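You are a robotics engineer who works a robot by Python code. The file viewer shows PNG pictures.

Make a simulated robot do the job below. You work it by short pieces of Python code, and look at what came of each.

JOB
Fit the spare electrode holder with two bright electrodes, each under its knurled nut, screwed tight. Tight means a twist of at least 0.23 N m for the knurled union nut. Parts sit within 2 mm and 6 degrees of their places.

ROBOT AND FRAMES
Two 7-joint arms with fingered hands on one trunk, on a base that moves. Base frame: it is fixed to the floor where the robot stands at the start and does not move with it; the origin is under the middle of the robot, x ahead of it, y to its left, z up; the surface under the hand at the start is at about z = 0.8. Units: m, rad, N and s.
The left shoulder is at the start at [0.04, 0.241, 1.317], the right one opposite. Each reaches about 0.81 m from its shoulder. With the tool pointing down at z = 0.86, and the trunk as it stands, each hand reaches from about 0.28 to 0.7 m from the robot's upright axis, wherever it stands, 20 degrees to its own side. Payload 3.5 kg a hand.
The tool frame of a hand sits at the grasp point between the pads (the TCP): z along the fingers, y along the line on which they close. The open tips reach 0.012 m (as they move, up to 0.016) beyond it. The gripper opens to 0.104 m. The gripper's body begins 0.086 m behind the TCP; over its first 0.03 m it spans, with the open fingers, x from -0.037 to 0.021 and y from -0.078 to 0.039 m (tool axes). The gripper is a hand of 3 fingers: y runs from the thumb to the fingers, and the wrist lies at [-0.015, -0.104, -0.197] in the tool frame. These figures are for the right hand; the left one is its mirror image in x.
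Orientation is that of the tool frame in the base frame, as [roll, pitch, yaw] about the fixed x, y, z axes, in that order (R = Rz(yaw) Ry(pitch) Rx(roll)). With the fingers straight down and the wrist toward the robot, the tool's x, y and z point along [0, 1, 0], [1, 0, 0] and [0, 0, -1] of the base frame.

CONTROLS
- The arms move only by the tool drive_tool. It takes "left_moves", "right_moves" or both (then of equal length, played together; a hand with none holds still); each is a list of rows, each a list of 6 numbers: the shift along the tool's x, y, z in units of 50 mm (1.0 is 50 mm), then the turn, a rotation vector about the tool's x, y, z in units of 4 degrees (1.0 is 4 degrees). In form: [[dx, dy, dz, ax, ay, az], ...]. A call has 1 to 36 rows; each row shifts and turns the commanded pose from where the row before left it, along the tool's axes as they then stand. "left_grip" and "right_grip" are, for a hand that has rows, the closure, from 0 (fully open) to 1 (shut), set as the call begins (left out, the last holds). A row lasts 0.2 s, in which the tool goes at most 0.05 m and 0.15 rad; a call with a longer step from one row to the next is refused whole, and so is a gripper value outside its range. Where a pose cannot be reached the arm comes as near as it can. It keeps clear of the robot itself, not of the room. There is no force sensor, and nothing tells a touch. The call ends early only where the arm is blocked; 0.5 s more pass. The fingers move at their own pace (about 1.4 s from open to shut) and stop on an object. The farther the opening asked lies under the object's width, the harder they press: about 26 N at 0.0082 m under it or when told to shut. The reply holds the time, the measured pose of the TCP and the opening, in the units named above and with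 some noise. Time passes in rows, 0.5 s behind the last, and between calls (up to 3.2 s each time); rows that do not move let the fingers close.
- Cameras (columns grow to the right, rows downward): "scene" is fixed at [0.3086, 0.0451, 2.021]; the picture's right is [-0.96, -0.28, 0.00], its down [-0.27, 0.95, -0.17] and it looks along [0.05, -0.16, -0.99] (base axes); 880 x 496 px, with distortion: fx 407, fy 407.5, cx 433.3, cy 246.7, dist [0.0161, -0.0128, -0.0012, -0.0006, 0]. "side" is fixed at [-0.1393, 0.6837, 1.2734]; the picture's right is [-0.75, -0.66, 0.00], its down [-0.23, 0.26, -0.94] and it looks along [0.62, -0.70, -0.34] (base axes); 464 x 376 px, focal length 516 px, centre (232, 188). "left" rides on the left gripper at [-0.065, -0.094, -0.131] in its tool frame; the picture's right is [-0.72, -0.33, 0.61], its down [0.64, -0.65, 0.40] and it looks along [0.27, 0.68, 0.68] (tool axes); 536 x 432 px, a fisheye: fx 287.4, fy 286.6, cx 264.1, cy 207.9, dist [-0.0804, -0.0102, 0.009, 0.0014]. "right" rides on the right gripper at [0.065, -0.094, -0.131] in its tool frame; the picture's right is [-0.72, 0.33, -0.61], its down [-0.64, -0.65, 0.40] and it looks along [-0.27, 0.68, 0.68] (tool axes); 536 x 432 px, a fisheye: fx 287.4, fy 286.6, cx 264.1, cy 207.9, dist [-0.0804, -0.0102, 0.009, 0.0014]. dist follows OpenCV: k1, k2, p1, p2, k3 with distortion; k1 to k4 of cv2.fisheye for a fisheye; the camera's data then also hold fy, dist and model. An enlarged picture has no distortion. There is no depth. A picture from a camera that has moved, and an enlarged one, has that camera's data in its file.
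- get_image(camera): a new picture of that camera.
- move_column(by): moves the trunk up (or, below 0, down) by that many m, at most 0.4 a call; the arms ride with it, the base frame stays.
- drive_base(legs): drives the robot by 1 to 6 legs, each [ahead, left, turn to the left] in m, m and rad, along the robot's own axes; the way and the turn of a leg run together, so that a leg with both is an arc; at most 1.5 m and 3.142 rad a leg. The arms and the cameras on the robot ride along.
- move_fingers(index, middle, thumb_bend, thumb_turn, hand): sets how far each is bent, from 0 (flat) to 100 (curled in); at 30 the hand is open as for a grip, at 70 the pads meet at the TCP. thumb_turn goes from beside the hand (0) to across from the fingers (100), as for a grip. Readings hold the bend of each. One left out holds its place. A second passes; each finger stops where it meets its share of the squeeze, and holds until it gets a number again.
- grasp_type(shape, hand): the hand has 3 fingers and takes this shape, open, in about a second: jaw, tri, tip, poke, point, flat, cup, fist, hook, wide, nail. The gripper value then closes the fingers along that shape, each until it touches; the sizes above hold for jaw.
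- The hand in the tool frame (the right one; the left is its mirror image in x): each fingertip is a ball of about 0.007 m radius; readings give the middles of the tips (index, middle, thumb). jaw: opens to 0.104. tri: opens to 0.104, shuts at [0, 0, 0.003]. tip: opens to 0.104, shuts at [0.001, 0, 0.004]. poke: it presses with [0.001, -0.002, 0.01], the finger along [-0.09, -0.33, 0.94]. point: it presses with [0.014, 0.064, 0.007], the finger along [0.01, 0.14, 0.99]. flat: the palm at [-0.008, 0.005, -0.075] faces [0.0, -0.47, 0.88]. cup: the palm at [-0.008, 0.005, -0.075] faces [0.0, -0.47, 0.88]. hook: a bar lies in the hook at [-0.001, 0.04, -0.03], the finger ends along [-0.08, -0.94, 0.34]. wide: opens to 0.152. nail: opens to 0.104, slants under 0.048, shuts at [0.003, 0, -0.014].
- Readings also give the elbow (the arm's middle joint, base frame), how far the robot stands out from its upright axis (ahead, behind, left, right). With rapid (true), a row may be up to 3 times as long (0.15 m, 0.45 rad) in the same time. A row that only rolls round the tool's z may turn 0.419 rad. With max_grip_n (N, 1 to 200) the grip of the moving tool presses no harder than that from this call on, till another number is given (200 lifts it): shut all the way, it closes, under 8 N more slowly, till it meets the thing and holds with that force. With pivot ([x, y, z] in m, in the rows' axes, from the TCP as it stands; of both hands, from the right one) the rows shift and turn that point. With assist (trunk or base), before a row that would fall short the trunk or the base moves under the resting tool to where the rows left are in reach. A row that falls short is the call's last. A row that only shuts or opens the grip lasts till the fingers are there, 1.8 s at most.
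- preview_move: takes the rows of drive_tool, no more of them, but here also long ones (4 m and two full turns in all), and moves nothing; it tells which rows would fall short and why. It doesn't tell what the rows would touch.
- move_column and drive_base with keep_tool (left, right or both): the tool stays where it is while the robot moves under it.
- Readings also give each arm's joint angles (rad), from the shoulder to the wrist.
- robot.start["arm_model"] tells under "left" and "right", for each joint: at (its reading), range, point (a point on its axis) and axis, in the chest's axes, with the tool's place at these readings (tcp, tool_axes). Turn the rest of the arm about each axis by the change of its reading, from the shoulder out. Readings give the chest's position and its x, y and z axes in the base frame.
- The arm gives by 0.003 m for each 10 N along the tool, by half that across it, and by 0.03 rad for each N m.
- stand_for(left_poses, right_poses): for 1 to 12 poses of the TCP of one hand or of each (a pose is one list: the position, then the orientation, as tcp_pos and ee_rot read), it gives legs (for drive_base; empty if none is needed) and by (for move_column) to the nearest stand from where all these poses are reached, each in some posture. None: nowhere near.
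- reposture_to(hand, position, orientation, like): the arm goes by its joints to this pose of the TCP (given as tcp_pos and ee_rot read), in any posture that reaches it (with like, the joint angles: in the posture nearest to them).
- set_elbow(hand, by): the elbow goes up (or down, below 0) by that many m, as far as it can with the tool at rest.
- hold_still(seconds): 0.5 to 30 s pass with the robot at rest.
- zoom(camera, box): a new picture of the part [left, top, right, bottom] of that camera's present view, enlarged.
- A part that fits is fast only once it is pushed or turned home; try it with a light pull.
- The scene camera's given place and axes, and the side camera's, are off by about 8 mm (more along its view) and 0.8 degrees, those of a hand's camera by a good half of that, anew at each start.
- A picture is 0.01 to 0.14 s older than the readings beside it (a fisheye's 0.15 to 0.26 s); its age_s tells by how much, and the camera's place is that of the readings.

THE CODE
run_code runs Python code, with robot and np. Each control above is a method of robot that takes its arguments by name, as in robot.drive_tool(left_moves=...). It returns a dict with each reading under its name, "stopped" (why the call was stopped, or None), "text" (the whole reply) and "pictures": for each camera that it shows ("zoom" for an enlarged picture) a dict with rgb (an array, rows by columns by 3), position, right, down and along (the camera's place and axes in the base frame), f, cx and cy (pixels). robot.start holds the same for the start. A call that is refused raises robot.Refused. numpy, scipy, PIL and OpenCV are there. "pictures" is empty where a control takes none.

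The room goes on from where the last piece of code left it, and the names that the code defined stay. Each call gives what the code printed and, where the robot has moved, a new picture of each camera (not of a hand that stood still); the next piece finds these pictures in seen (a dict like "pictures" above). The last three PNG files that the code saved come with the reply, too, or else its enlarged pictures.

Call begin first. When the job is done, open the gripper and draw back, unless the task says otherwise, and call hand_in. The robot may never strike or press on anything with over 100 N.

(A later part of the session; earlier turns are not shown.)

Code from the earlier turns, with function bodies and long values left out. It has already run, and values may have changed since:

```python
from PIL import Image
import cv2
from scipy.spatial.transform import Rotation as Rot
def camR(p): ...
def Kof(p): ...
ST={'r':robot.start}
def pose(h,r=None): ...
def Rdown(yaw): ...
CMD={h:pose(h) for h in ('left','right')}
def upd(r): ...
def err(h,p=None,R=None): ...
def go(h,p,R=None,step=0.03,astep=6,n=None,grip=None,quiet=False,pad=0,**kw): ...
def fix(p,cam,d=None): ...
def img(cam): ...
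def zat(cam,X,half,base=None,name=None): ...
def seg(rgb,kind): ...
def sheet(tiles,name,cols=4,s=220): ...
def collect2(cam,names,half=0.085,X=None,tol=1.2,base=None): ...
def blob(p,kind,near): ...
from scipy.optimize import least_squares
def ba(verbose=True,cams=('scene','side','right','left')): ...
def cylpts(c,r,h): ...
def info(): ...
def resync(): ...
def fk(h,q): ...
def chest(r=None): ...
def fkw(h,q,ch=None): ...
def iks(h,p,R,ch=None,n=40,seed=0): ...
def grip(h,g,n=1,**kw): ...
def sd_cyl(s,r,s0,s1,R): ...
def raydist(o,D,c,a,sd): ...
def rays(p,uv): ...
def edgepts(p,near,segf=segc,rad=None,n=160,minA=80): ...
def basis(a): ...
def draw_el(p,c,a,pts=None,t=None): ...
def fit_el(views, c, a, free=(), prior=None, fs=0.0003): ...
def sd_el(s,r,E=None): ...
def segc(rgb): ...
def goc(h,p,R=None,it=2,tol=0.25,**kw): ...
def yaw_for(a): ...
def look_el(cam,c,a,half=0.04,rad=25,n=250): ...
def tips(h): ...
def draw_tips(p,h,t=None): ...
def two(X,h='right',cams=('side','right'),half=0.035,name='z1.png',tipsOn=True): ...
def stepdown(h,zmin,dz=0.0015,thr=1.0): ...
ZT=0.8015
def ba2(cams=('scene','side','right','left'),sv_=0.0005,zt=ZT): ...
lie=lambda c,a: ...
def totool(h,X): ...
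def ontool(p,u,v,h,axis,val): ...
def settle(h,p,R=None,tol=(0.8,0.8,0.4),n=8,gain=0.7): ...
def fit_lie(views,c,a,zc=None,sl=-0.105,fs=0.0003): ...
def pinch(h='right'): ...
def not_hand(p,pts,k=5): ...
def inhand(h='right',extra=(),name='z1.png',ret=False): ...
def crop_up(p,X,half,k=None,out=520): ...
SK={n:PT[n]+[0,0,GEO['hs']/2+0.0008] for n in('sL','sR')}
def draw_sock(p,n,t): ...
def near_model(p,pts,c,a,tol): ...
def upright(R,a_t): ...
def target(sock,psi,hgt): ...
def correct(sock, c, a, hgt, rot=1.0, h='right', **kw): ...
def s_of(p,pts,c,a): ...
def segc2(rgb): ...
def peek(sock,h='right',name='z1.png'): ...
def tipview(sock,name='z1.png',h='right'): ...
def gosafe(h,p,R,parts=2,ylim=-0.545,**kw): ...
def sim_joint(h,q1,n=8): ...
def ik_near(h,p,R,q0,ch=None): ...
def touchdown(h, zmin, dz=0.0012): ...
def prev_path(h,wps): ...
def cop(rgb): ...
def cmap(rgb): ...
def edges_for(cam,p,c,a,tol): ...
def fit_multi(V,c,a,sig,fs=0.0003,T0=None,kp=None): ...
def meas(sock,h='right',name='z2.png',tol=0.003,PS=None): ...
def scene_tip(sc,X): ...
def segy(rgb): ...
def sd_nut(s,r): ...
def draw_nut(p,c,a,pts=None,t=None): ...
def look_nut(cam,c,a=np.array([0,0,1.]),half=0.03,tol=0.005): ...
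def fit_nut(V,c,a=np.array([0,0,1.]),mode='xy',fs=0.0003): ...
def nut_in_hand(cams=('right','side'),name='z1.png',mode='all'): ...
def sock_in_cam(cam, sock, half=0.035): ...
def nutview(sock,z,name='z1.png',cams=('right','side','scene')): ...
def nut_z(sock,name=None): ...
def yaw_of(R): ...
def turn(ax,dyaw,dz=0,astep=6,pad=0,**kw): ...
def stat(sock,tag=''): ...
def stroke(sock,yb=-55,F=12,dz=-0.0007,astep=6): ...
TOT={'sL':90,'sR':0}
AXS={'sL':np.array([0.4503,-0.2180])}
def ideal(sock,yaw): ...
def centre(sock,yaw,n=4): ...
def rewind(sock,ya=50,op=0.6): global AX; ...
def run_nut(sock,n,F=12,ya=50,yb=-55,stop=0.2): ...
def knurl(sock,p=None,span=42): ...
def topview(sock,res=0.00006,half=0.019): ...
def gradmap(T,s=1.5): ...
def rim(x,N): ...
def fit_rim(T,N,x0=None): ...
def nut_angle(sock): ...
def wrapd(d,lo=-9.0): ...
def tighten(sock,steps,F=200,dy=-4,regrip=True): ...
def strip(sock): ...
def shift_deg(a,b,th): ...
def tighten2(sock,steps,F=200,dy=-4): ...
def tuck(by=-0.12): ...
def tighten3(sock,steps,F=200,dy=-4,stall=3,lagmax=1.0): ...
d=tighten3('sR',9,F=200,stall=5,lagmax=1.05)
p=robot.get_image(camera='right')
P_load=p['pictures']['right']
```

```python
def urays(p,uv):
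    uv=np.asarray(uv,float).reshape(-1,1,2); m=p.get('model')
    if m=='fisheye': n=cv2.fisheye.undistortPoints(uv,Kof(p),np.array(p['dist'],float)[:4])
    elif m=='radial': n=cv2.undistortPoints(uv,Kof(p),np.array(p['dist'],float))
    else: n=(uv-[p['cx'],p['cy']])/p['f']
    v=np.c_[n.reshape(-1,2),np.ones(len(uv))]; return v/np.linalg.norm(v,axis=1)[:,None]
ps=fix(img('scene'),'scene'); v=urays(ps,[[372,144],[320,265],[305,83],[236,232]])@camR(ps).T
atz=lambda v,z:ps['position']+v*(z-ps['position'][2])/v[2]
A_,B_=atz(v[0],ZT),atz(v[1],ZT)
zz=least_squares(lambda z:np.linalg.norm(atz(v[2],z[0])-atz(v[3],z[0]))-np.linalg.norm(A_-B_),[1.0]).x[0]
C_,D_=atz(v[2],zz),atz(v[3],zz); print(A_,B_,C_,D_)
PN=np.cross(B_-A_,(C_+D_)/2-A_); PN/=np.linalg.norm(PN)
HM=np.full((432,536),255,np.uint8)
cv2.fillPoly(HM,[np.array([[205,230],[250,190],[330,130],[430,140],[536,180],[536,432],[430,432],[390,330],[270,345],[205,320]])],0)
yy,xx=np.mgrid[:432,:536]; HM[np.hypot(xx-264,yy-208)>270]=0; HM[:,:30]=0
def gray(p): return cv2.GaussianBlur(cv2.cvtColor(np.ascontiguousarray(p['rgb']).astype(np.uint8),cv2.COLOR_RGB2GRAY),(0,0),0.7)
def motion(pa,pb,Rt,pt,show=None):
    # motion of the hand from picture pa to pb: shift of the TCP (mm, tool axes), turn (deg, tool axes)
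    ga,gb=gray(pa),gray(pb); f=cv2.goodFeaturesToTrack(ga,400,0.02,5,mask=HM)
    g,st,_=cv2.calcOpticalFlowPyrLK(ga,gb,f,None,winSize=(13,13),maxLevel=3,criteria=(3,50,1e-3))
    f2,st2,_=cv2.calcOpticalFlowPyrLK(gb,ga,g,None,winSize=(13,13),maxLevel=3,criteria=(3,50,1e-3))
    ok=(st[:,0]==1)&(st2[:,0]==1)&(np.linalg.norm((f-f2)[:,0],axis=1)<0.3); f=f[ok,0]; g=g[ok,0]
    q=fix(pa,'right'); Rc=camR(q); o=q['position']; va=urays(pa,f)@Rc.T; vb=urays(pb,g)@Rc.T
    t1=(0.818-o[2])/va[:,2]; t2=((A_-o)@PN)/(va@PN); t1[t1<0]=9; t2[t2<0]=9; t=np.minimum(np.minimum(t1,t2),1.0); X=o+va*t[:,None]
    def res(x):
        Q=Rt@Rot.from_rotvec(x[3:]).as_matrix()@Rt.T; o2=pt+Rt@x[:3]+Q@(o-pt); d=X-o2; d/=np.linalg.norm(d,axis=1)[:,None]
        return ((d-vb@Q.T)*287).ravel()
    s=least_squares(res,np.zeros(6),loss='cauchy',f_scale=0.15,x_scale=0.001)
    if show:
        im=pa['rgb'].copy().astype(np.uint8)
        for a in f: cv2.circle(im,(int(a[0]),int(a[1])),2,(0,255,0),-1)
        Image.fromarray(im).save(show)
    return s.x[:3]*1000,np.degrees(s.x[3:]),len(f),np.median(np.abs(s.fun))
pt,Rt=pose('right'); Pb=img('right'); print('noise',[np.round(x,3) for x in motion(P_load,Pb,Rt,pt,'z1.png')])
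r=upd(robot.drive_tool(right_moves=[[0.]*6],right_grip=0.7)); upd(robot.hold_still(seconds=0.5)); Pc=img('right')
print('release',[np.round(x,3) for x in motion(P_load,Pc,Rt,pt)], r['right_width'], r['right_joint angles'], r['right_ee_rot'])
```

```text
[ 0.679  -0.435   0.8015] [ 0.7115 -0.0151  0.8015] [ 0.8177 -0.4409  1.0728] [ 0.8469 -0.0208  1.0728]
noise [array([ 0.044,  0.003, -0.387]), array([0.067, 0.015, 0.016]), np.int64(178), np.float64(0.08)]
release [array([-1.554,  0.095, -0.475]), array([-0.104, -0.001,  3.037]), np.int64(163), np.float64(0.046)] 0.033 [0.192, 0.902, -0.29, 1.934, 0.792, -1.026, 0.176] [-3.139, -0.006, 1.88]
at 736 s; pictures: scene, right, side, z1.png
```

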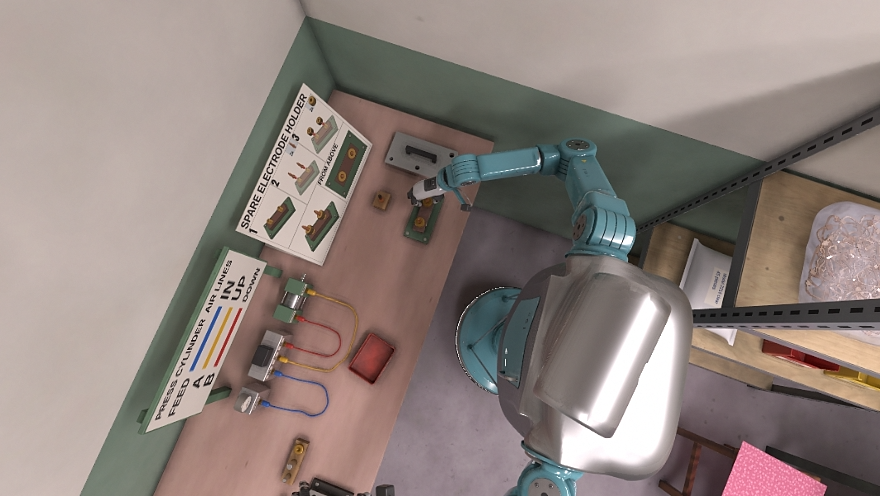

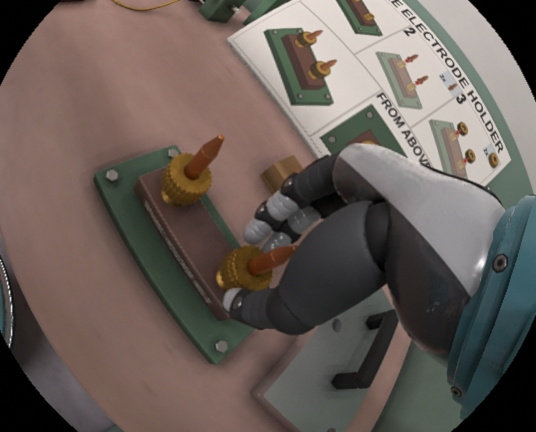

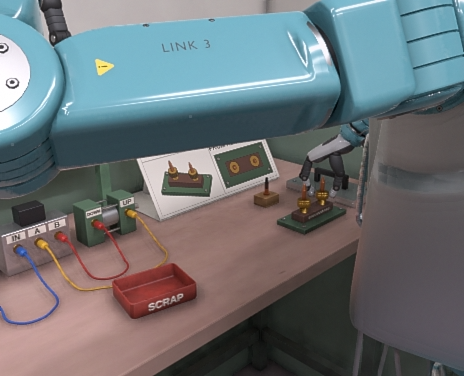

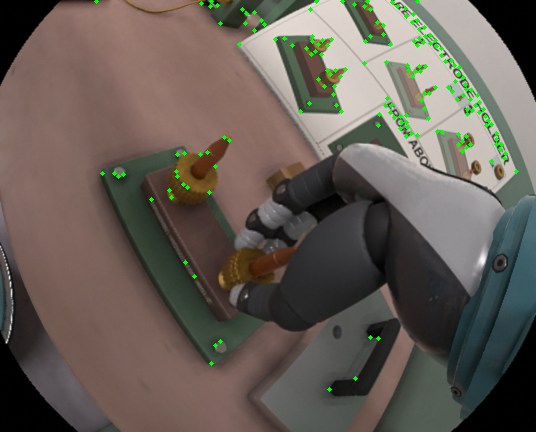

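```python
def still():
    upd(robot.hold_still(seconds=0.6)); return img('right')
def tipsmm(): return (np.array(ST['r']['right_fingertips'])*1000).round(1).tolist()
def trial(sock,n=4,free=2,dy=-4,F=200,pre=None):
    Pa=still(); th,s0,M0=strip(sock); tot=0; lag=0; sh=np.zeros(3)
    def meas(tag,cmd=0):
        nonlocal Pa,s0,tot,lag,sh
        Pb=still(); d,a,k,m=motion(Pa,Pb,Rt,pt); Pa=Pb; th,s,M=strip(sock); dd,cc=shift_deg(s0,s,th); s0=s; tot+=dd; lag+=-cmd-a[2]
        print(f'{tag:8s} shift',d.round(2),'turn',a.round(2),'lag sum',round(lag,2),'nut',round(tot,1),round(cc,2),'w',ST['r']['right_width'],tipsmm(),ST['r']['right_joint angles'])
    for i in range(free):
        pt,Rt=pose('right'); turn(AXS[sock],dy); meas('free',dy)
    print('off ideal',err('right',*ideal(sock,yaw_of(pose('right')[1])))[0].round(1))
    pt,Rt=pose('right'); upd(robot.drive_tool(right_moves=[[0.]*6],right_grip=1.0,max_grip_n=F)); meas('grip')
    if pre: pt,Rt=pose('right'); pre(); meas('pre')
    for i in range(n):
        pt,Rt=pose('right'); turn(AXS[sock],dy); meas('load',dy)
    pt,Rt=pose('right'); upd(robot.drive_tool(right_moves=[[0.]*6],right_grip=0.68)); meas('release'); CMD['right']=pose('right')
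    return tot
upd(robot.drive_tool(right_moves=[[0.]*6],right_grip=0.6)); tuck(-0.04); CMD['right']=pose('right')
print(rewind('sR',48),ST['cerr']); stat('sR')
d=trial('sR',n=4); TOT['sR']-=d
```

```text
elbow [0.0848, -0.4001, 1.0075] ext -0.473 [0.138, 0.712, -0.098, 1.937, 0.745, -1.173, 0.009]
0.19 [ 0.6 -0.5  1.1]
 yaw 47.9 tcp [ 0.4477 -0.2844  0.8573] err [0. 0. 0.] [0. 0. 0.] nut 0.19 w 0.0419 tips [[9.6, 28.0, 4.2], [-7.8, 27.6, 4.2], [-0.1, -27.4, 2.8]] ext -0.495
free     shift [-0.69 -0.07 -0.07] turn [-0.1  -0.03  3.86] lag sum 0.14 nut 0.0 1.0 w 0.0419 [[9.6, 28.0, 4.2], [-7.8, 27.6, 4.2], [-0.1, -27.4, 2.8]] [0.255, 0.824, -0.19, 1.766, 1.166, -1.147, -0.541]
free     shift [-0.3  -0.27 -0.31] turn [0.02 0.1  4.14] lag sum -0.0 nut 0.0 1.0 w 0.0419 [[9.6, 28.0, 4.2], [-7.8, 27.6, 4.2], [-0.1, -27.4, 2.8]] [0.23, 0.819, -0.178, 1.798, 1.107, -1.129, -0.447]
off ideal [ 0.9 -0.7  1.3]
grip     shift [0.69 0.35 0.07] turn [-0.05  0.03 -0.04] lag sum 0.03 nut 0.0 1.0 w 0.0185 [[8.0, 15.2, 4.1], [-8.7, 14.7, 3.7], [1.0, -20.9, 3.1]] [0.23, 0.819, -0.178, 1.798, 1.108, -1.131, -0.447]
load     shift [ 0.58 -0.23  0.  ] turn [-0.09  0.2   3.83] lag sum 0.2 nut 0.0 1.0 w 0.0182 [[9.2, 14.1, 3.8], [-8.6, 14.9, 4.4], [0.6, -19.4, 2.2]] [0.208, 0.81, -0.166, 1.826, 1.052, -1.119, -0.361]
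load     shift [ 0.44 -0.28 -0.51] turn [-0.08  0.16  3.87] lag sum 0.33 nut 0.0 1.0 w 0.0181 [[9.2, 14.1, 3.8], [-8.6, 14.9, 4.4], [-1.1, -20.2, 1.7]] [0.187, 0.799, -0.154, 1.855, 0.991, -1.112, -0.272]
load     shift [-1.33 -0.31 -0.2 ] turn [-0.08 -0.12  3.97] lag sum 0.36 nut 0.0 1.0 w 0.0176 [[9.2, 14.1, 3.8], [-8.0, 14.4, 4.5], [-2.0, -19.9, 1.7]] [0.168, 0.787, -0.141, 1.88, 0.925, -1.112, -0.185]
load     shift [ 0.48 -0.   -0.05] turn [-0.24 -0.06  3.86] lag sum 0.49 nut -0.2 1.0 w 0.0174 [[9.4, 14.5, 3.8], [-8.0, 14.4, 4.5], [-2.3, -19.0, 2.0]] [0.15, 0.771, -0.129, 1.908, 0.859, -1.115, -0.103]
release  shift [-1.21 -1.07 -0.38] turn [ 0.21 -0.03  0.23] lag sum 0.26 nut 0.0 1.0 w 0.0326 [[8.4, 23.0, 3.7], [-8.7, 24.7, 3.9], [0.8, -25.1, 1.9]] [0.148, 0.773, -0.127, 1.908, 0.855, -1.119, -0.098]
at 753 s; pictures: scene, right, side, 1574_zoom.png, 1579_zoom.png, 1584_zoom.png
```

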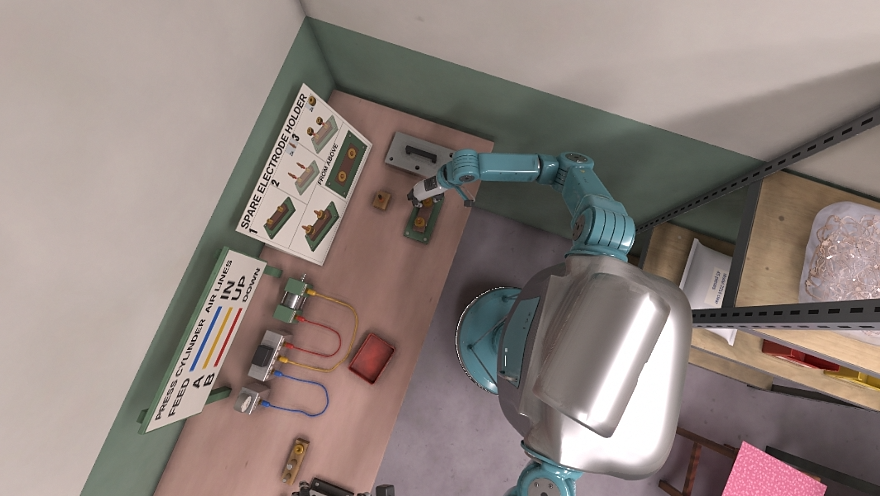

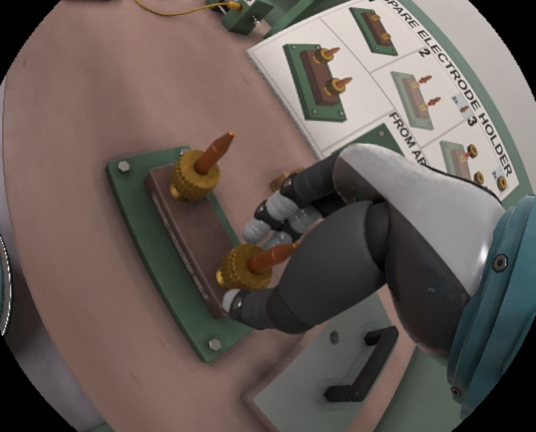

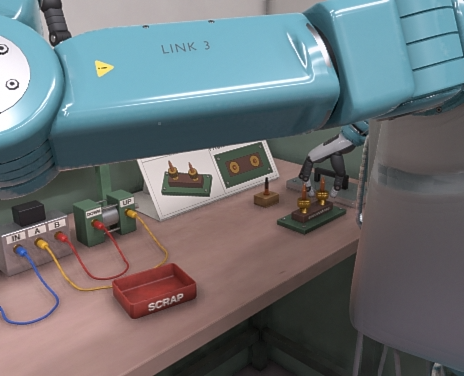

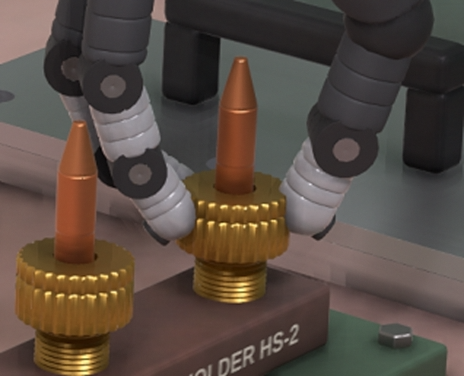

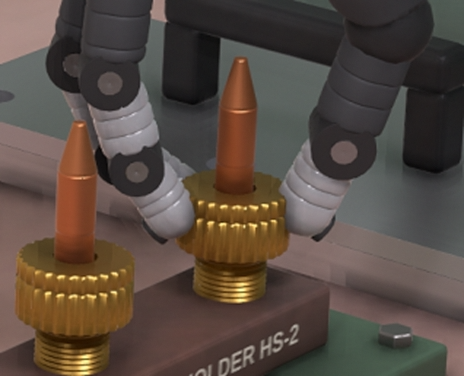

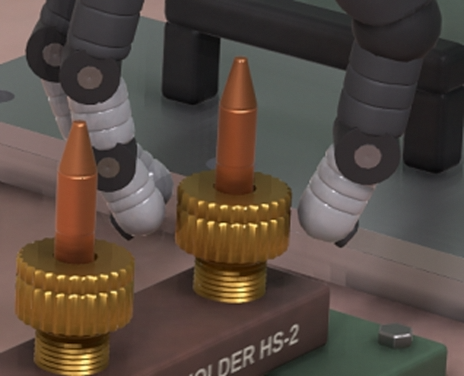

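```python
upd(robot.drive_tool(right_moves=[[0.]*6],right_grip=0.55)); print(ST['r']['right_bend'],tipsmm())
for tt in (94,88,100):
    r=upd(robot.move_fingers(thumb_turn=tt,hand='right')); print(tt,r['right_bend'],tipsmm(),r['right_shape'],r['right_tcp_pos'])
```

```text
[52.0, 52.0, 53.0, 100.0] [[9.7, 30.2, 3.5], [-8.1, 30.4, 3.9], [0.7, -31.1, 2.5]]
94 [52.0, 52.0, 52.0, 96.0] [[9.7, 30.2, 3.5], [-7.7, 31.9, 4.4], [7.8, -31.4, 3.6]] fingers [0.4482, -0.2866, 0.8573]
88 [52.0, 52.0, 54.0, 91.0] [[9.7, 30.2, 3.5], [-7.7, 31.9, 4.4], [16.5, -32.9, 3.8]] fingers [0.4482, -0.2866, 0.8573]
100 [52.0, 52.0, 52.0, 100.0] [[9.7, 30.2, 3.5], [-7.7, 31.9, 4.4], [-0.2, -31.3, 3.4]] fingers [0.4482, -0.2866, 0.8573]
at 757 s; pictures: scene, right, side
```

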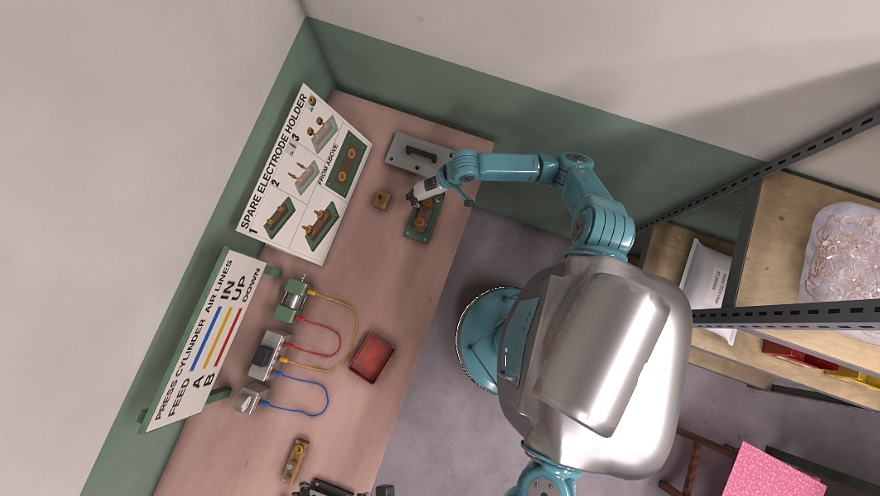

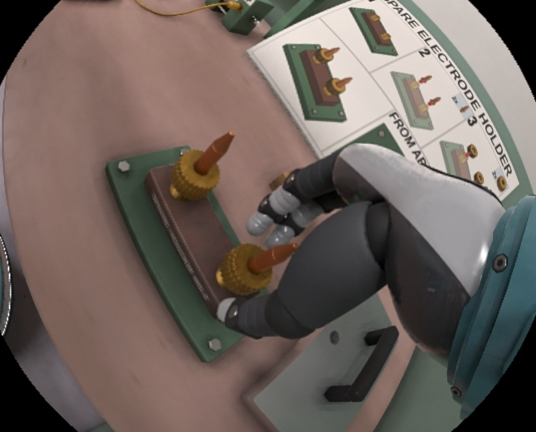

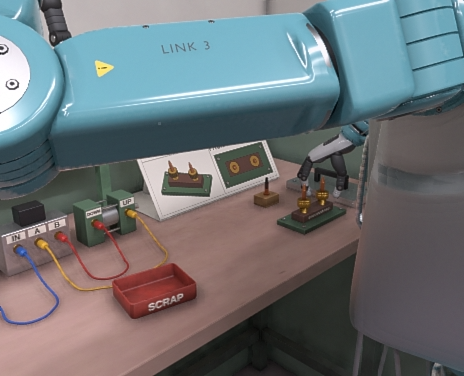

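```python
def trial2(sock,acts):
    Pa=still(); th,s0,M0=strip(sock); tot=0; lag=0; sh=np.zeros(3); Ms=[M0]
    for a_ in acts:
        pt,Rt=pose('right'); cmd=0; exp=np.zeros(3); c0=CMD['right'][0]
        if a_[0]=='t': cmd=a_[1]; turn(AXS[sock],cmd)
        elif a_[0]=='g': upd(robot.drive_tool(right_moves=[[0.]*6],right_grip=a_[1],max_grip_n=a_[2] if len(a_)>2 else 200))
        elif a_[0]=='f': upd(robot.move_fingers(hand='right',**a_[1]))
        elif a_[0]=='m': go('right',CMD['right'][0]+CMD['right'][1]@np.array(a_[1])/1000,quiet=True,step=0.003)
        exp=(CMD['right'][0]-c0)@Rt*1000
        Pb=still(); d,a,k,m=motion(Pa,Pb,Rt,pt); Pa=Pb; th,s,M=strip(sock); Ms.append(M); dd,cc=shift_deg(s0,s,th); s0=s; tot+=dd; lag+=-cmd-a[2]; sh+=d-exp
        print(str(a_)[:34].ljust(34),'give',sh.round(1),'turn',a.round(2),'lag',round(lag,2),'nut',round(tot,1),round(cc,2),tipsmm(),ST['r']['right_bend'])
        if ST['r']['stopped'] or np.linalg.norm(sh)>9: print('STOP',ST['r']['stopped']); break
    Image.fromarray(cv2.resize(np.uint8(np.clip(np.vstack([m[:30] for m in Ms])/2.2,0,255)),None,fx=2,fy=2,interpolation=cv2.INTER_CUBIC)).save('z1.png')
    return tot
upd(robot.drive_tool(right_moves=[[0.]*6],right_grip=0.6)); print(ST['r']['right_shape'],tipsmm())
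print(rewind('sR',46),ST['cerr']); stat('sR')
FG=dict(index=78,middle=78,thumb_bend=78)
d=trial2('sR',[('t',-4),('g',1.0),('t',-4),('t',-4),('f',dict(thumb_turn=97,**FG)),('t',-4),('f',dict(thumb_turn=95,**FG)),('t',-4),('t',-4),('g',0.68)]); TOT['sR']-=d; CMD['right']=pose('right')
```

```text
tri [[9.3, 29.0, 4.3], [-8.6, 28.2, 3.9], [0.0, -28.2, 3.4]]
0.2 [-2.1 -0.6  0.8]
 yaw 45.9 tcp [ 0.4451 -0.2846  0.857 ] err [0. 0. 0.] [0. 0. 0.] nut 0.2 w 0.0427 tips [[9.3, 29.0, 4.3], [-8.6, 28.2, 3.9], [0.3, -29.4, 2.7]] ext -0.498
('t', -4)                          give [-0.  -0.  -0.5] turn [0.04 0.2  3.63] lag 0.37 nut 0.0 1.0 [[9.3, 29.0, 4.3], [-8.6, 28.2, 3.9], [0.3, -29.4, 2.7]] [54.0, 54.0, 53.0, 100.0]
('g', 1.0)                         give [ 0.6  0.2 -0.5] turn [-0.05  0.03 -0.  ] lag 0.37 nut 0.0 0.95 [[7.2, 15.5, 4.0], [-9.1, 16.1, 3.1], [1.1, -19.5, 2.9]] [63.0, 64.0, 61.0, 100.0]
('t', -4)                          give [ 1.1 -0.  -0.4] turn [-0.01  0.14  4.11] lag 0.27 nut 0.0 1.0 [[7.0, 14.1, 4.3], [-9.1, 16.1, 3.1], [-0.5, -19.1, 3.9]] [65.0, 64.0, 62.0, 100.0]
('t', -4)                          give [ 1.9 -0.2 -1.2] turn [0.01 0.24 4.01] lag 0.25 nut 0.0 0.99 [[7.0, 14.1, 4.3], [-9.1, 16.1, 3.1], [-2.2, -19.5, 1.8]] [65.0, 63.0, 62.0, 100.0]
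('f', {'thumb_turn': 97, 'index':  give [ 4.7  4.1 -1.5] turn [-0.19  0.31  0.04] lag 0.21 nut 0.0 0.85 [[7.2, 7.9, 2.4], [-12.9, 11.8, 3.1], [9.8, -14.1, 5.3]] [70.0, 67.0, 70.0, 97.0]
('t', -4)                          give [ 6.4  4.  -2.3] turn [-0.21  0.29  3.5 ] lag 0.72 nut -0.2 0.84 [[6.7, 7.6, 2.1], [-12.1, 12.3, 2.9], [9.3, -14.2, 6.1]] [71.0, 67.0, 70.0, 98.0]
('f', {'thumb_turn': 95, 'index':  give [ 5.1  5.4 -0.6] turn [-0.16 -0.2   0.15] lag 0.57 nut -0.2 0.94 [[6.8, 5.3, 1.8], [-11.6, 10.6, 1.5], [10.9, -16.0, 4.0]] [71.0, 69.0, 68.0, 96.0]
('t', -4)                          give [ 5.2  5.7 -0.8] turn [-0.04 -0.03  3.95] lag 0.62 nut -0.2 0.9 [[6.8, 5.3, 1.8], [-11.6, 10.6, 1.5], [10.9, -16.0, 4.0]] [72.0, 69.0, 68.0, 97.0]
('t', -4)                          give [ 5.3  5.4 -1. ] turn [-0.04 -0.02  4.03] lag 0.59 nut -0.4 0.97 [[6.8, 5.3, 1.8], [-10.5, 11.8, 1.3], [9.5, -16.1, 3.3]] [72.0, 68.0, 68.0, 97.0]
('g', 0.68)                        give [-0.9  1.2 -1.6] turn [ 0.34 -0.49  0.42] lag 0.17 nut -0.6 0.57 [[9.6, 24.2, 3.6], [-8.9, 24.3, 3.4], [-0.3, -24.5, 3.2]] [57.0, 57.0, 57.0, 100.0]
at 777 s; pictures: scene, right, side, z1.png
```

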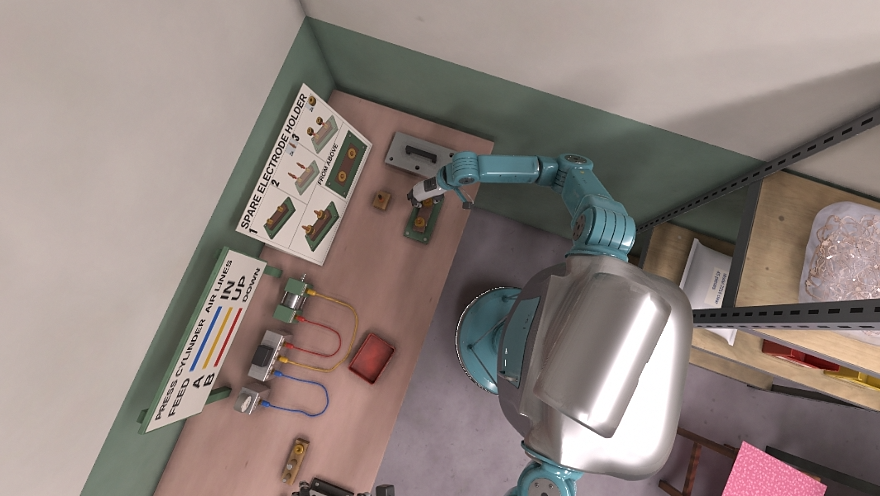

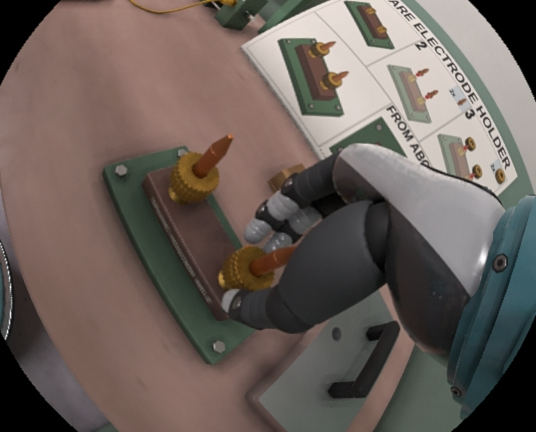

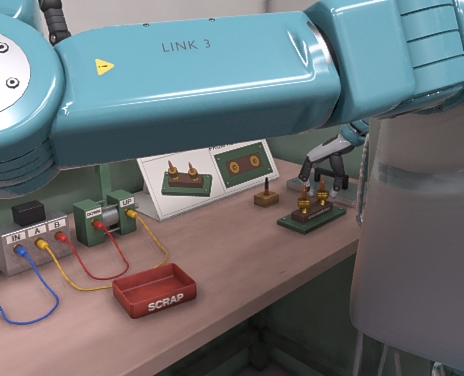

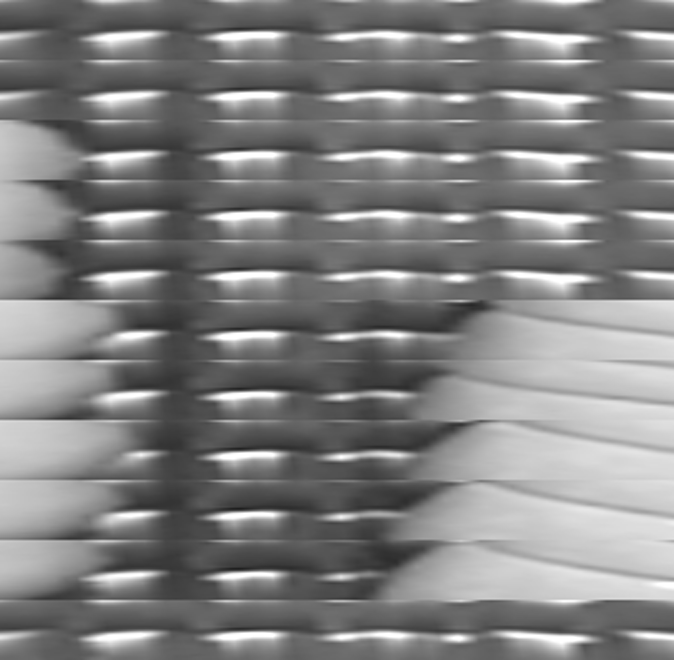

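```python
upd(robot.drive_tool(right_moves=[[0.]*6],right_grip=0.6))
print(rewind('sR',46),ST['cerr'])
for i in range(3):
    e=centre('sR',46)
    if np.abs(e).max()<0.9: break
stat('sR')
d=trial2('sR',[('t',-4),('f',dict(thumb_bend=72)),('t',-4),('t',-4),('t',-4),('t',-4),('f',dict(thumb_bend=53)),('f',dict(index=75,middle=75)),('t',-4),('t',-4),('t',-4),('t',-4),('f',dict(index=54,middle=54))]); TOT['sR']-=d; CMD['right']=pose('right')
```

```text
0.2 [0.  0.3 0.7]
 yaw 46.0 tcp [ 0.4472 -0.2837  0.8569] err [0. 0. 0.] [0. 0. 0.] nut 0.2 w 0.0394 tips [[8.9, 27.9, 3.8], [-9.3, 27.9, 3.8], [-0.3, -29.2, 2.9]] ext -0.498
('t', -4)                          give [0.1 0.1 0.5] turn [-0.13  0.06  3.69] lag 0.31 nut 0.0 1.0 [[8.9, 27.9, 3.8], [-9.3, 27.9, 3.8], [-0.3, -29.2, 2.9]] [54.0, 54.0, 55.0, 100.0]
('f', {'thumb_bend': 72})          give [ 1.9 -7.9  1.2] turn [0.86 0.16 0.03] lag 0.27 nut 0.2 0.99 [[8.9, 27.9, 3.8], [-9.3, 27.9, 3.8], [-0.9, -12.0, 5.4]] [54.0, 54.0, 73.0, 100.0]
('t', -4)                          give [ 1.9 -6.6  0.2] turn [0.02 0.4  4.26] lag 0.01 nut 0.2 1.0 [[8.9, 27.9, 3.8], [-9.3, 27.9, 3.8], [-3.5, -14.4, 5.4]] [54.0, 54.0, 72.0, 100.0]
('t', -4)                          give [ 2.1 -7.4  0.7] turn [ 0.26 -0.06  3.85] lag 0.16 nut 0.2 1.0 [[8.9, 27.9, 3.8], [-9.3, 27.9, 3.8], [-2.9, -13.0, 4.2]] [54.0, 54.0, 72.0, 100.0]
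('t', -4)                          give [ 2.3 -7.3  1.3] turn [-0.24 -0.17  3.89] lag 0.27 nut 0.2 1.0 [[8.9, 27.9, 3.8], [-9.3, 27.9, 3.8], [-4.4, -13.5, 5.1]] [54.0, 54.0, 72.0, 100.0]
('t', -4)                          give [ 2.6 -6.4  1. ] turn [-0.01  0.2   4.23] lag 0.04 nut 0.2 1.0 [[8.9, 27.9, 3.8], [-9.3, 27.9, 3.8], [-5.5, -14.0, 4.8]] [54.0, 54.0, 72.0, 100.0]
('f', {'thumb_bend': 53})          give [ 1.4  0.3 -0.3] turn [-0.73 -0.09 -0.19] lag 0.23 nut 0.2 1.0 [[8.9, 27.9, 3.8], [-9.3, 27.9, 3.8], [0.4, -31.8, 3.1]] [54.0, 54.0, 54.0, 100.0]
('f', {'index': 75, 'middle': 75}) give [0.5 6.2 0.2] turn [-0.38 -0.09  0.05] lag 0.18 nut 0.2 1.0 [[8.3, 9.7, 1.0], [-10.5, 5.7, -1.1], [-0.3, -29.0, 2.7]] [70.0, 72.0, 55.0, 100.0]
('t', -4)                          give [-0.3  5.7  0.2] turn [-0.12 -0.23  4.03] lag 0.14 nut 0.2 1.0 [[6.5, 8.9, 1.4], [-10.9, 4.7, -1.7], [-0.3, -29.0, 2.7]] [71.0, 72.0, 55.0, 100.0]
('t', -4)                          give [-0.2  5.7 -0.7] turn [-0.01  0.29  4.03] lag 0.12 nut 0.2 1.0 [[7.4, 8.7, 0.7], [-10.7, 6.1, -0.7], [-0.3, -29.0, 2.7]] [71.0, 72.0, 55.0, 100.0]
('t', -4)                          give [ 1.   5.8 -0.1] turn [-0.02 -0.07  4.02] lag 0.1 nut 0.2 1.0 [[6.5, 9.0, 1.0], [-11.3, 5.9, -0.9], [-0.3, -29.0, 2.7]] [71.0, 71.0, 55.0, 100.0]
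('t', -4)                          give [ 1.3  5.9 -0.3] turn [0.02 0.04 4.07] lag 0.03 nut 0.2 1.0 [[6.5, 9.0, 1.0], [-11.2, 7.1, -0.6], [-0.3, -29.0, 2.7]] [71.0, 71.0, 55.0, 100.0]
('f', {'index': 54, 'middle': 54}) give [ 0.2  0.  -0.6] turn [ 0.42  0.06 -0.06] lag 0.09 nut 0.2 1.0 [[5.8, 27.9, 3.9], [-10.2, 27.5, 3.3], [0.3, -31.0, 3.1]] [54.0, 54.0, 54.0, 100.0]
at 798 s; pictures: scene, right, side, z1.png
```

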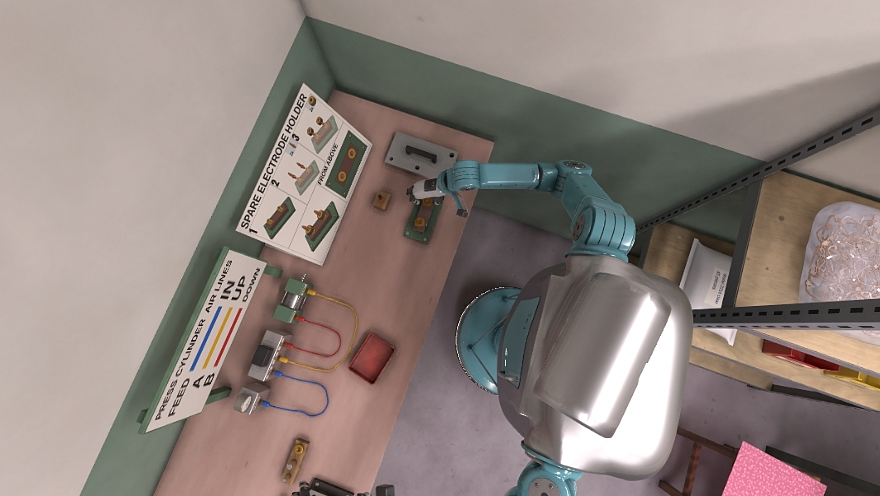

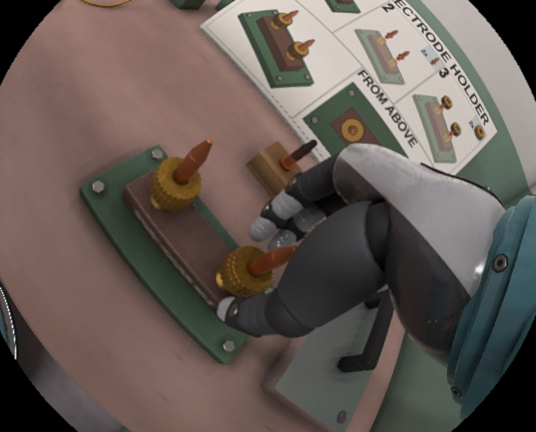

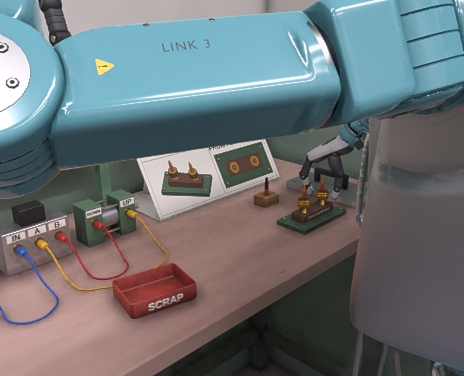

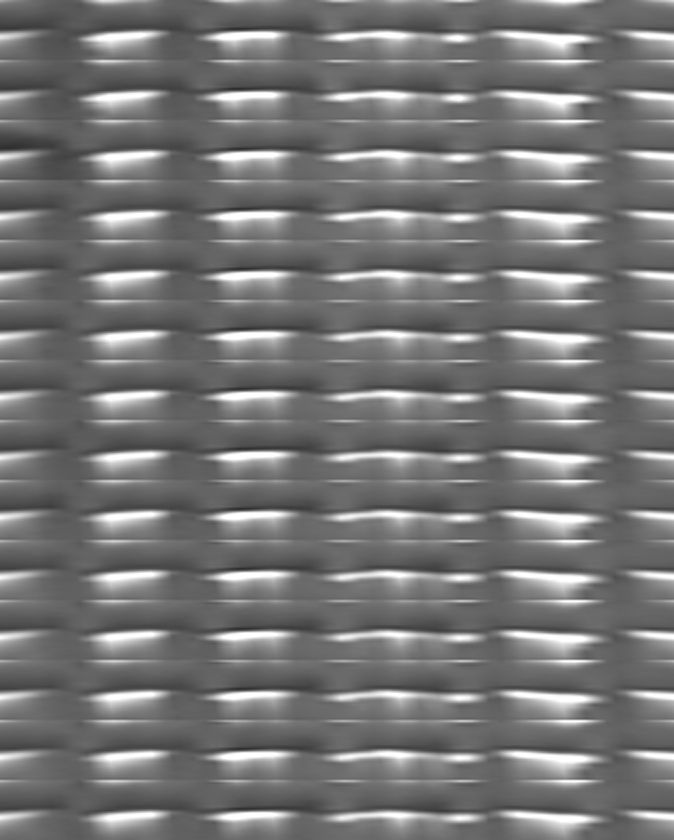

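```python
def axis_tool(sock):
    p,R=pose('right'); return ((np.r_[AXS[sock],p[2]]-p)@R*1000)[:2]
def phis(sock):
    a=axis_tool(sock); T=np.array(ST['r']['right_fingertips'])[:,:2]*1000-a
    return 'axis',a.round(1).tolist(),'dist',np.linalg.norm(T,axis=1).round(1).tolist(),'phi',[round(float(np.degrees(np.arctan2(-T[0,0],T[0,1])))),round(float(np.degrees(np.arctan2(-T[1,0],T[1,1])))),round(float(np.degrees(np.arctan2(T[2,0],-T[2,1]))))]
upd(robot.drive_tool(right_moves=[[0.]*6],right_grip=0.6))
print(rewind('sR',30),ST['cerr']); upd(robot.move_fingers(index=49,middle=49,hand='right'))
tl=[]
for d0 in (6,9,12):
    p,R=ideal('sR',30); CMD['right']=pose('right'); go('right',p+R[:,0]*d0/1000,R,quiet=True,pad=1,step=0.004); upd(robot.hold_still(seconds=0.5))
    print('d0',d0,phis('sR'))
    trial2('sR',[('f',dict(thumb_bend=76))]); print('   ',phis('sR'))
    tl.append(fix(zat('right',SK['sR']+[0,0,0.003],0.034),'right')['rgb']); tl.append(fix(zat('side',SK['sR']+[0,0,0.008],0.05),'side')['rgb'][:,44:420])
    upd(robot.move_fingers(thumb_bend=53,hand='right'))
sheet(tl[0::2]+tl[1::2],'z1.png',cols=3,s=480); CMD['right']=pose('right')
```

```text
0.2 [ 0.2 -0.5 -0.8]
d0 6 ('axis', [-6.7, -1.8], 'dist', [37.5, 36.2, 27.9], 'phi', [-20, 7, 15])
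('f', {'thumb_bend': 76})          give [ 1.  -7.6  1.4] turn [ 0.76  0.04 -0.04] lag 0.04 nut 0.0 1.0 [[6.2, 33.4, 4.1], [-11.1, 34.2, 3.7], [0.9, -11.5, 3.5]] [49.0, 49.0, 69.0, 100.0]
    ('axis', [-6.5, 6.1], 'dist', [30.1, 28.5, 19.1], 'phi', [-25, 9, 23])
d0 9 ('axis', [-7.5, -1.5], 'dist', [37.5, 35.9, 29.4], 'phi', [-21, 6, 15])
('f', {'thumb_bend': 76})          give [ 2.8  0.7 -0.2] turn [-0.07  0.03 -0.16] lag 0.16 nut 0.0 1.0 [[6.2, 33.4, 4.1], [-11.1, 34.2, 3.7], [2.8, 11.4, -7.3]] [49.0, 49.0, 82.0, 100.0]
    ('axis', [-10.9, -3.9], 'dist', [41.0, 38.1, 20.6], 'phi', [-25, 0, 138])
d0 12 ('axis', [-10.1, -3.0], 'dist', [39.8, 37.2, 17.2], 'phi', [-24, 2, 116])
('f', {'thumb_bend': 76})          give [ 0.6 -0.5  0.3] turn [ 0.07  0.05 -0.04] lag 0.04 nut 0.0 1.0 [[6.2, 33.4, 4.1], [-11.1, 34.2, 3.7], [4.8, 4.5, -6.7]] [49.0, 49.0, 87.0, 100.0]
    ('axis', [-10.6, -2.7], 'dist', [39.8, 36.9, 17.0], 'phi', [-25, 1, 115])
at 819 s; pictures: scene, right, side, z1.png
```

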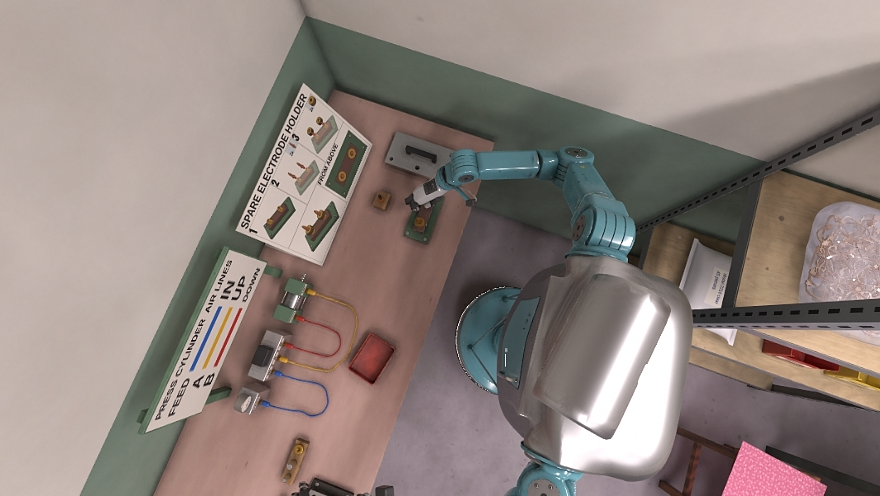

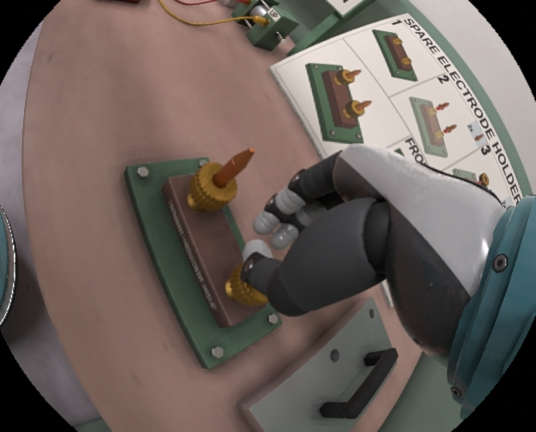

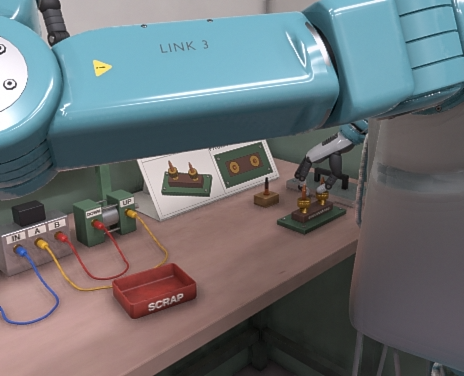

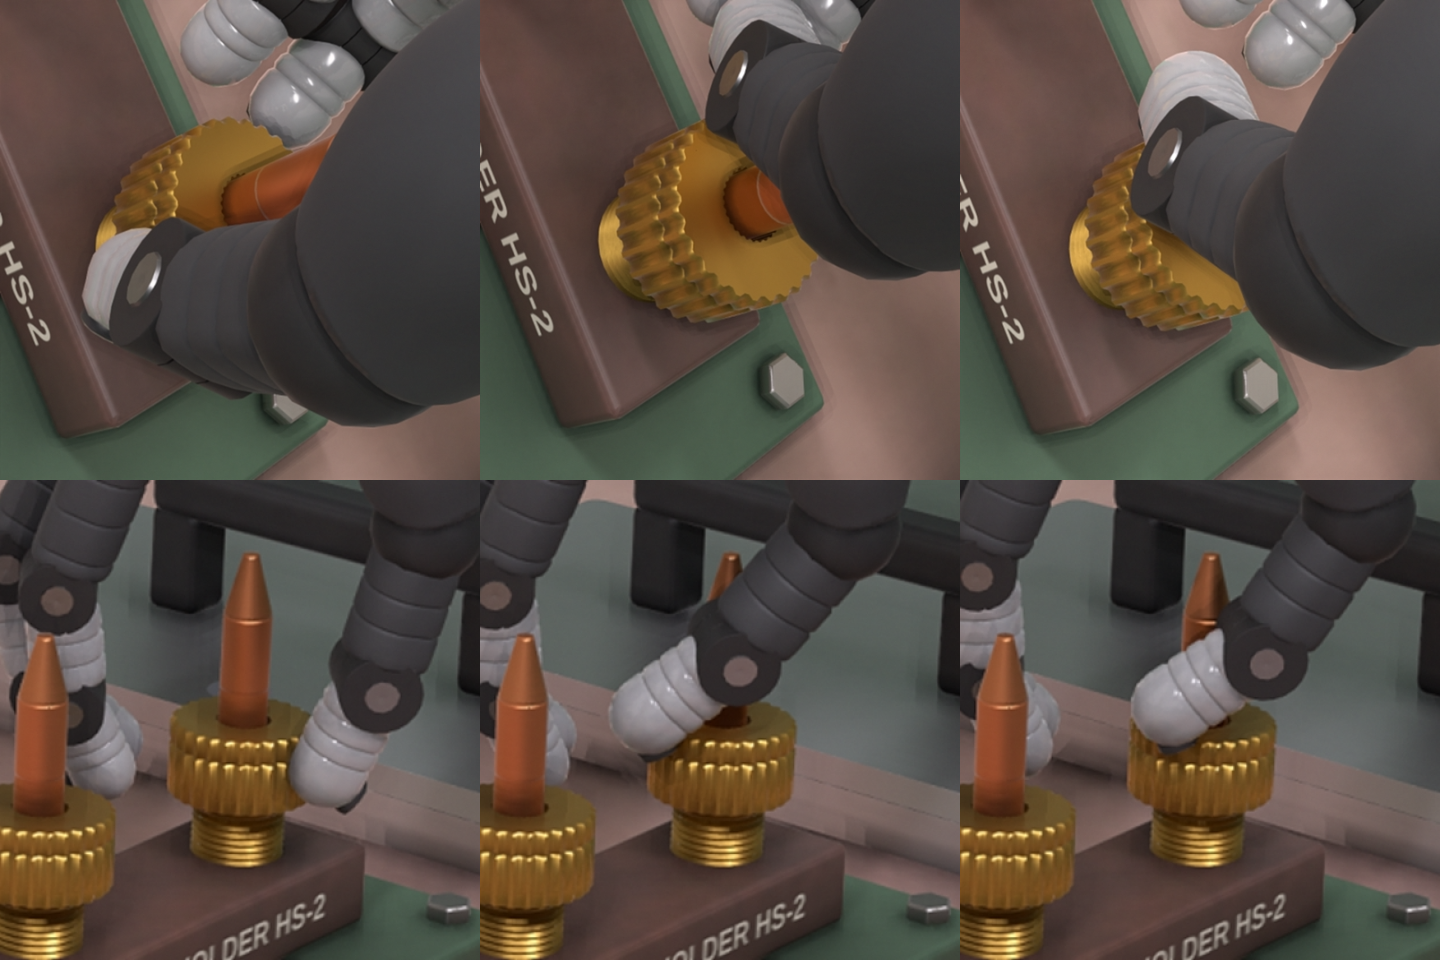

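```python
print(ST['r']['right_bend'],tipsmm())
p,R=pose('right'); CMD['right']=(p,Rdown(30)); go('right',p+R[:,0]*0.006+[0,0,0.008],step=0.004,pad=1); print(ST['r']['right_bend'],tipsmm())
upd(robot.move_fingers(thumb_bend=52,hand='right')); upd(robot.hold_still(seconds=0.5)); print(ST['r']['right_bend'],tipsmm(),phis('sR'))
nutview('sR',0.012,'z1.png')
```

```text
[49.0, 49.0, 90.0, 99.0] [[6.2, 33.4, 4.1], [-11.1, 34.2, 3.7], [8.2, 2.3, -6.7]]
right at [ 0.4322 -0.2747  0.8561] err mm [ -7.8  -4.9 -12.2] deg [-0.7  1.3  0. ] w 0.0509 t 819.9
[49.0, 49.0, 52.0, 100.0] [[6.2, 35.0, 4.2], [-11.1, 34.2, 3.7], [0.6, -30.8, 3.4]]
[49.0, 49.0, 51.0, 100.0] [[6.2, 35.0, 4.2], [-11.1, 34.2, 3.7], [0.4, -32.8, 2.8]] ('axis', [-16.1, 6.4], 'dist', [36.2, 28.2, 42.5], 'phi', [-38, -10, 23])
[ 0.4322 -0.2747  0.8559] [ -7.8  -4.9 -12.4] [[0.0062, 0.035, 0.0042], [-0.0111, 0.0342, 0.0037], [0.0004, -0.0328, 0.0028]] 0.0514
at 821 s; pictures: scene, right, side, z1.png
```

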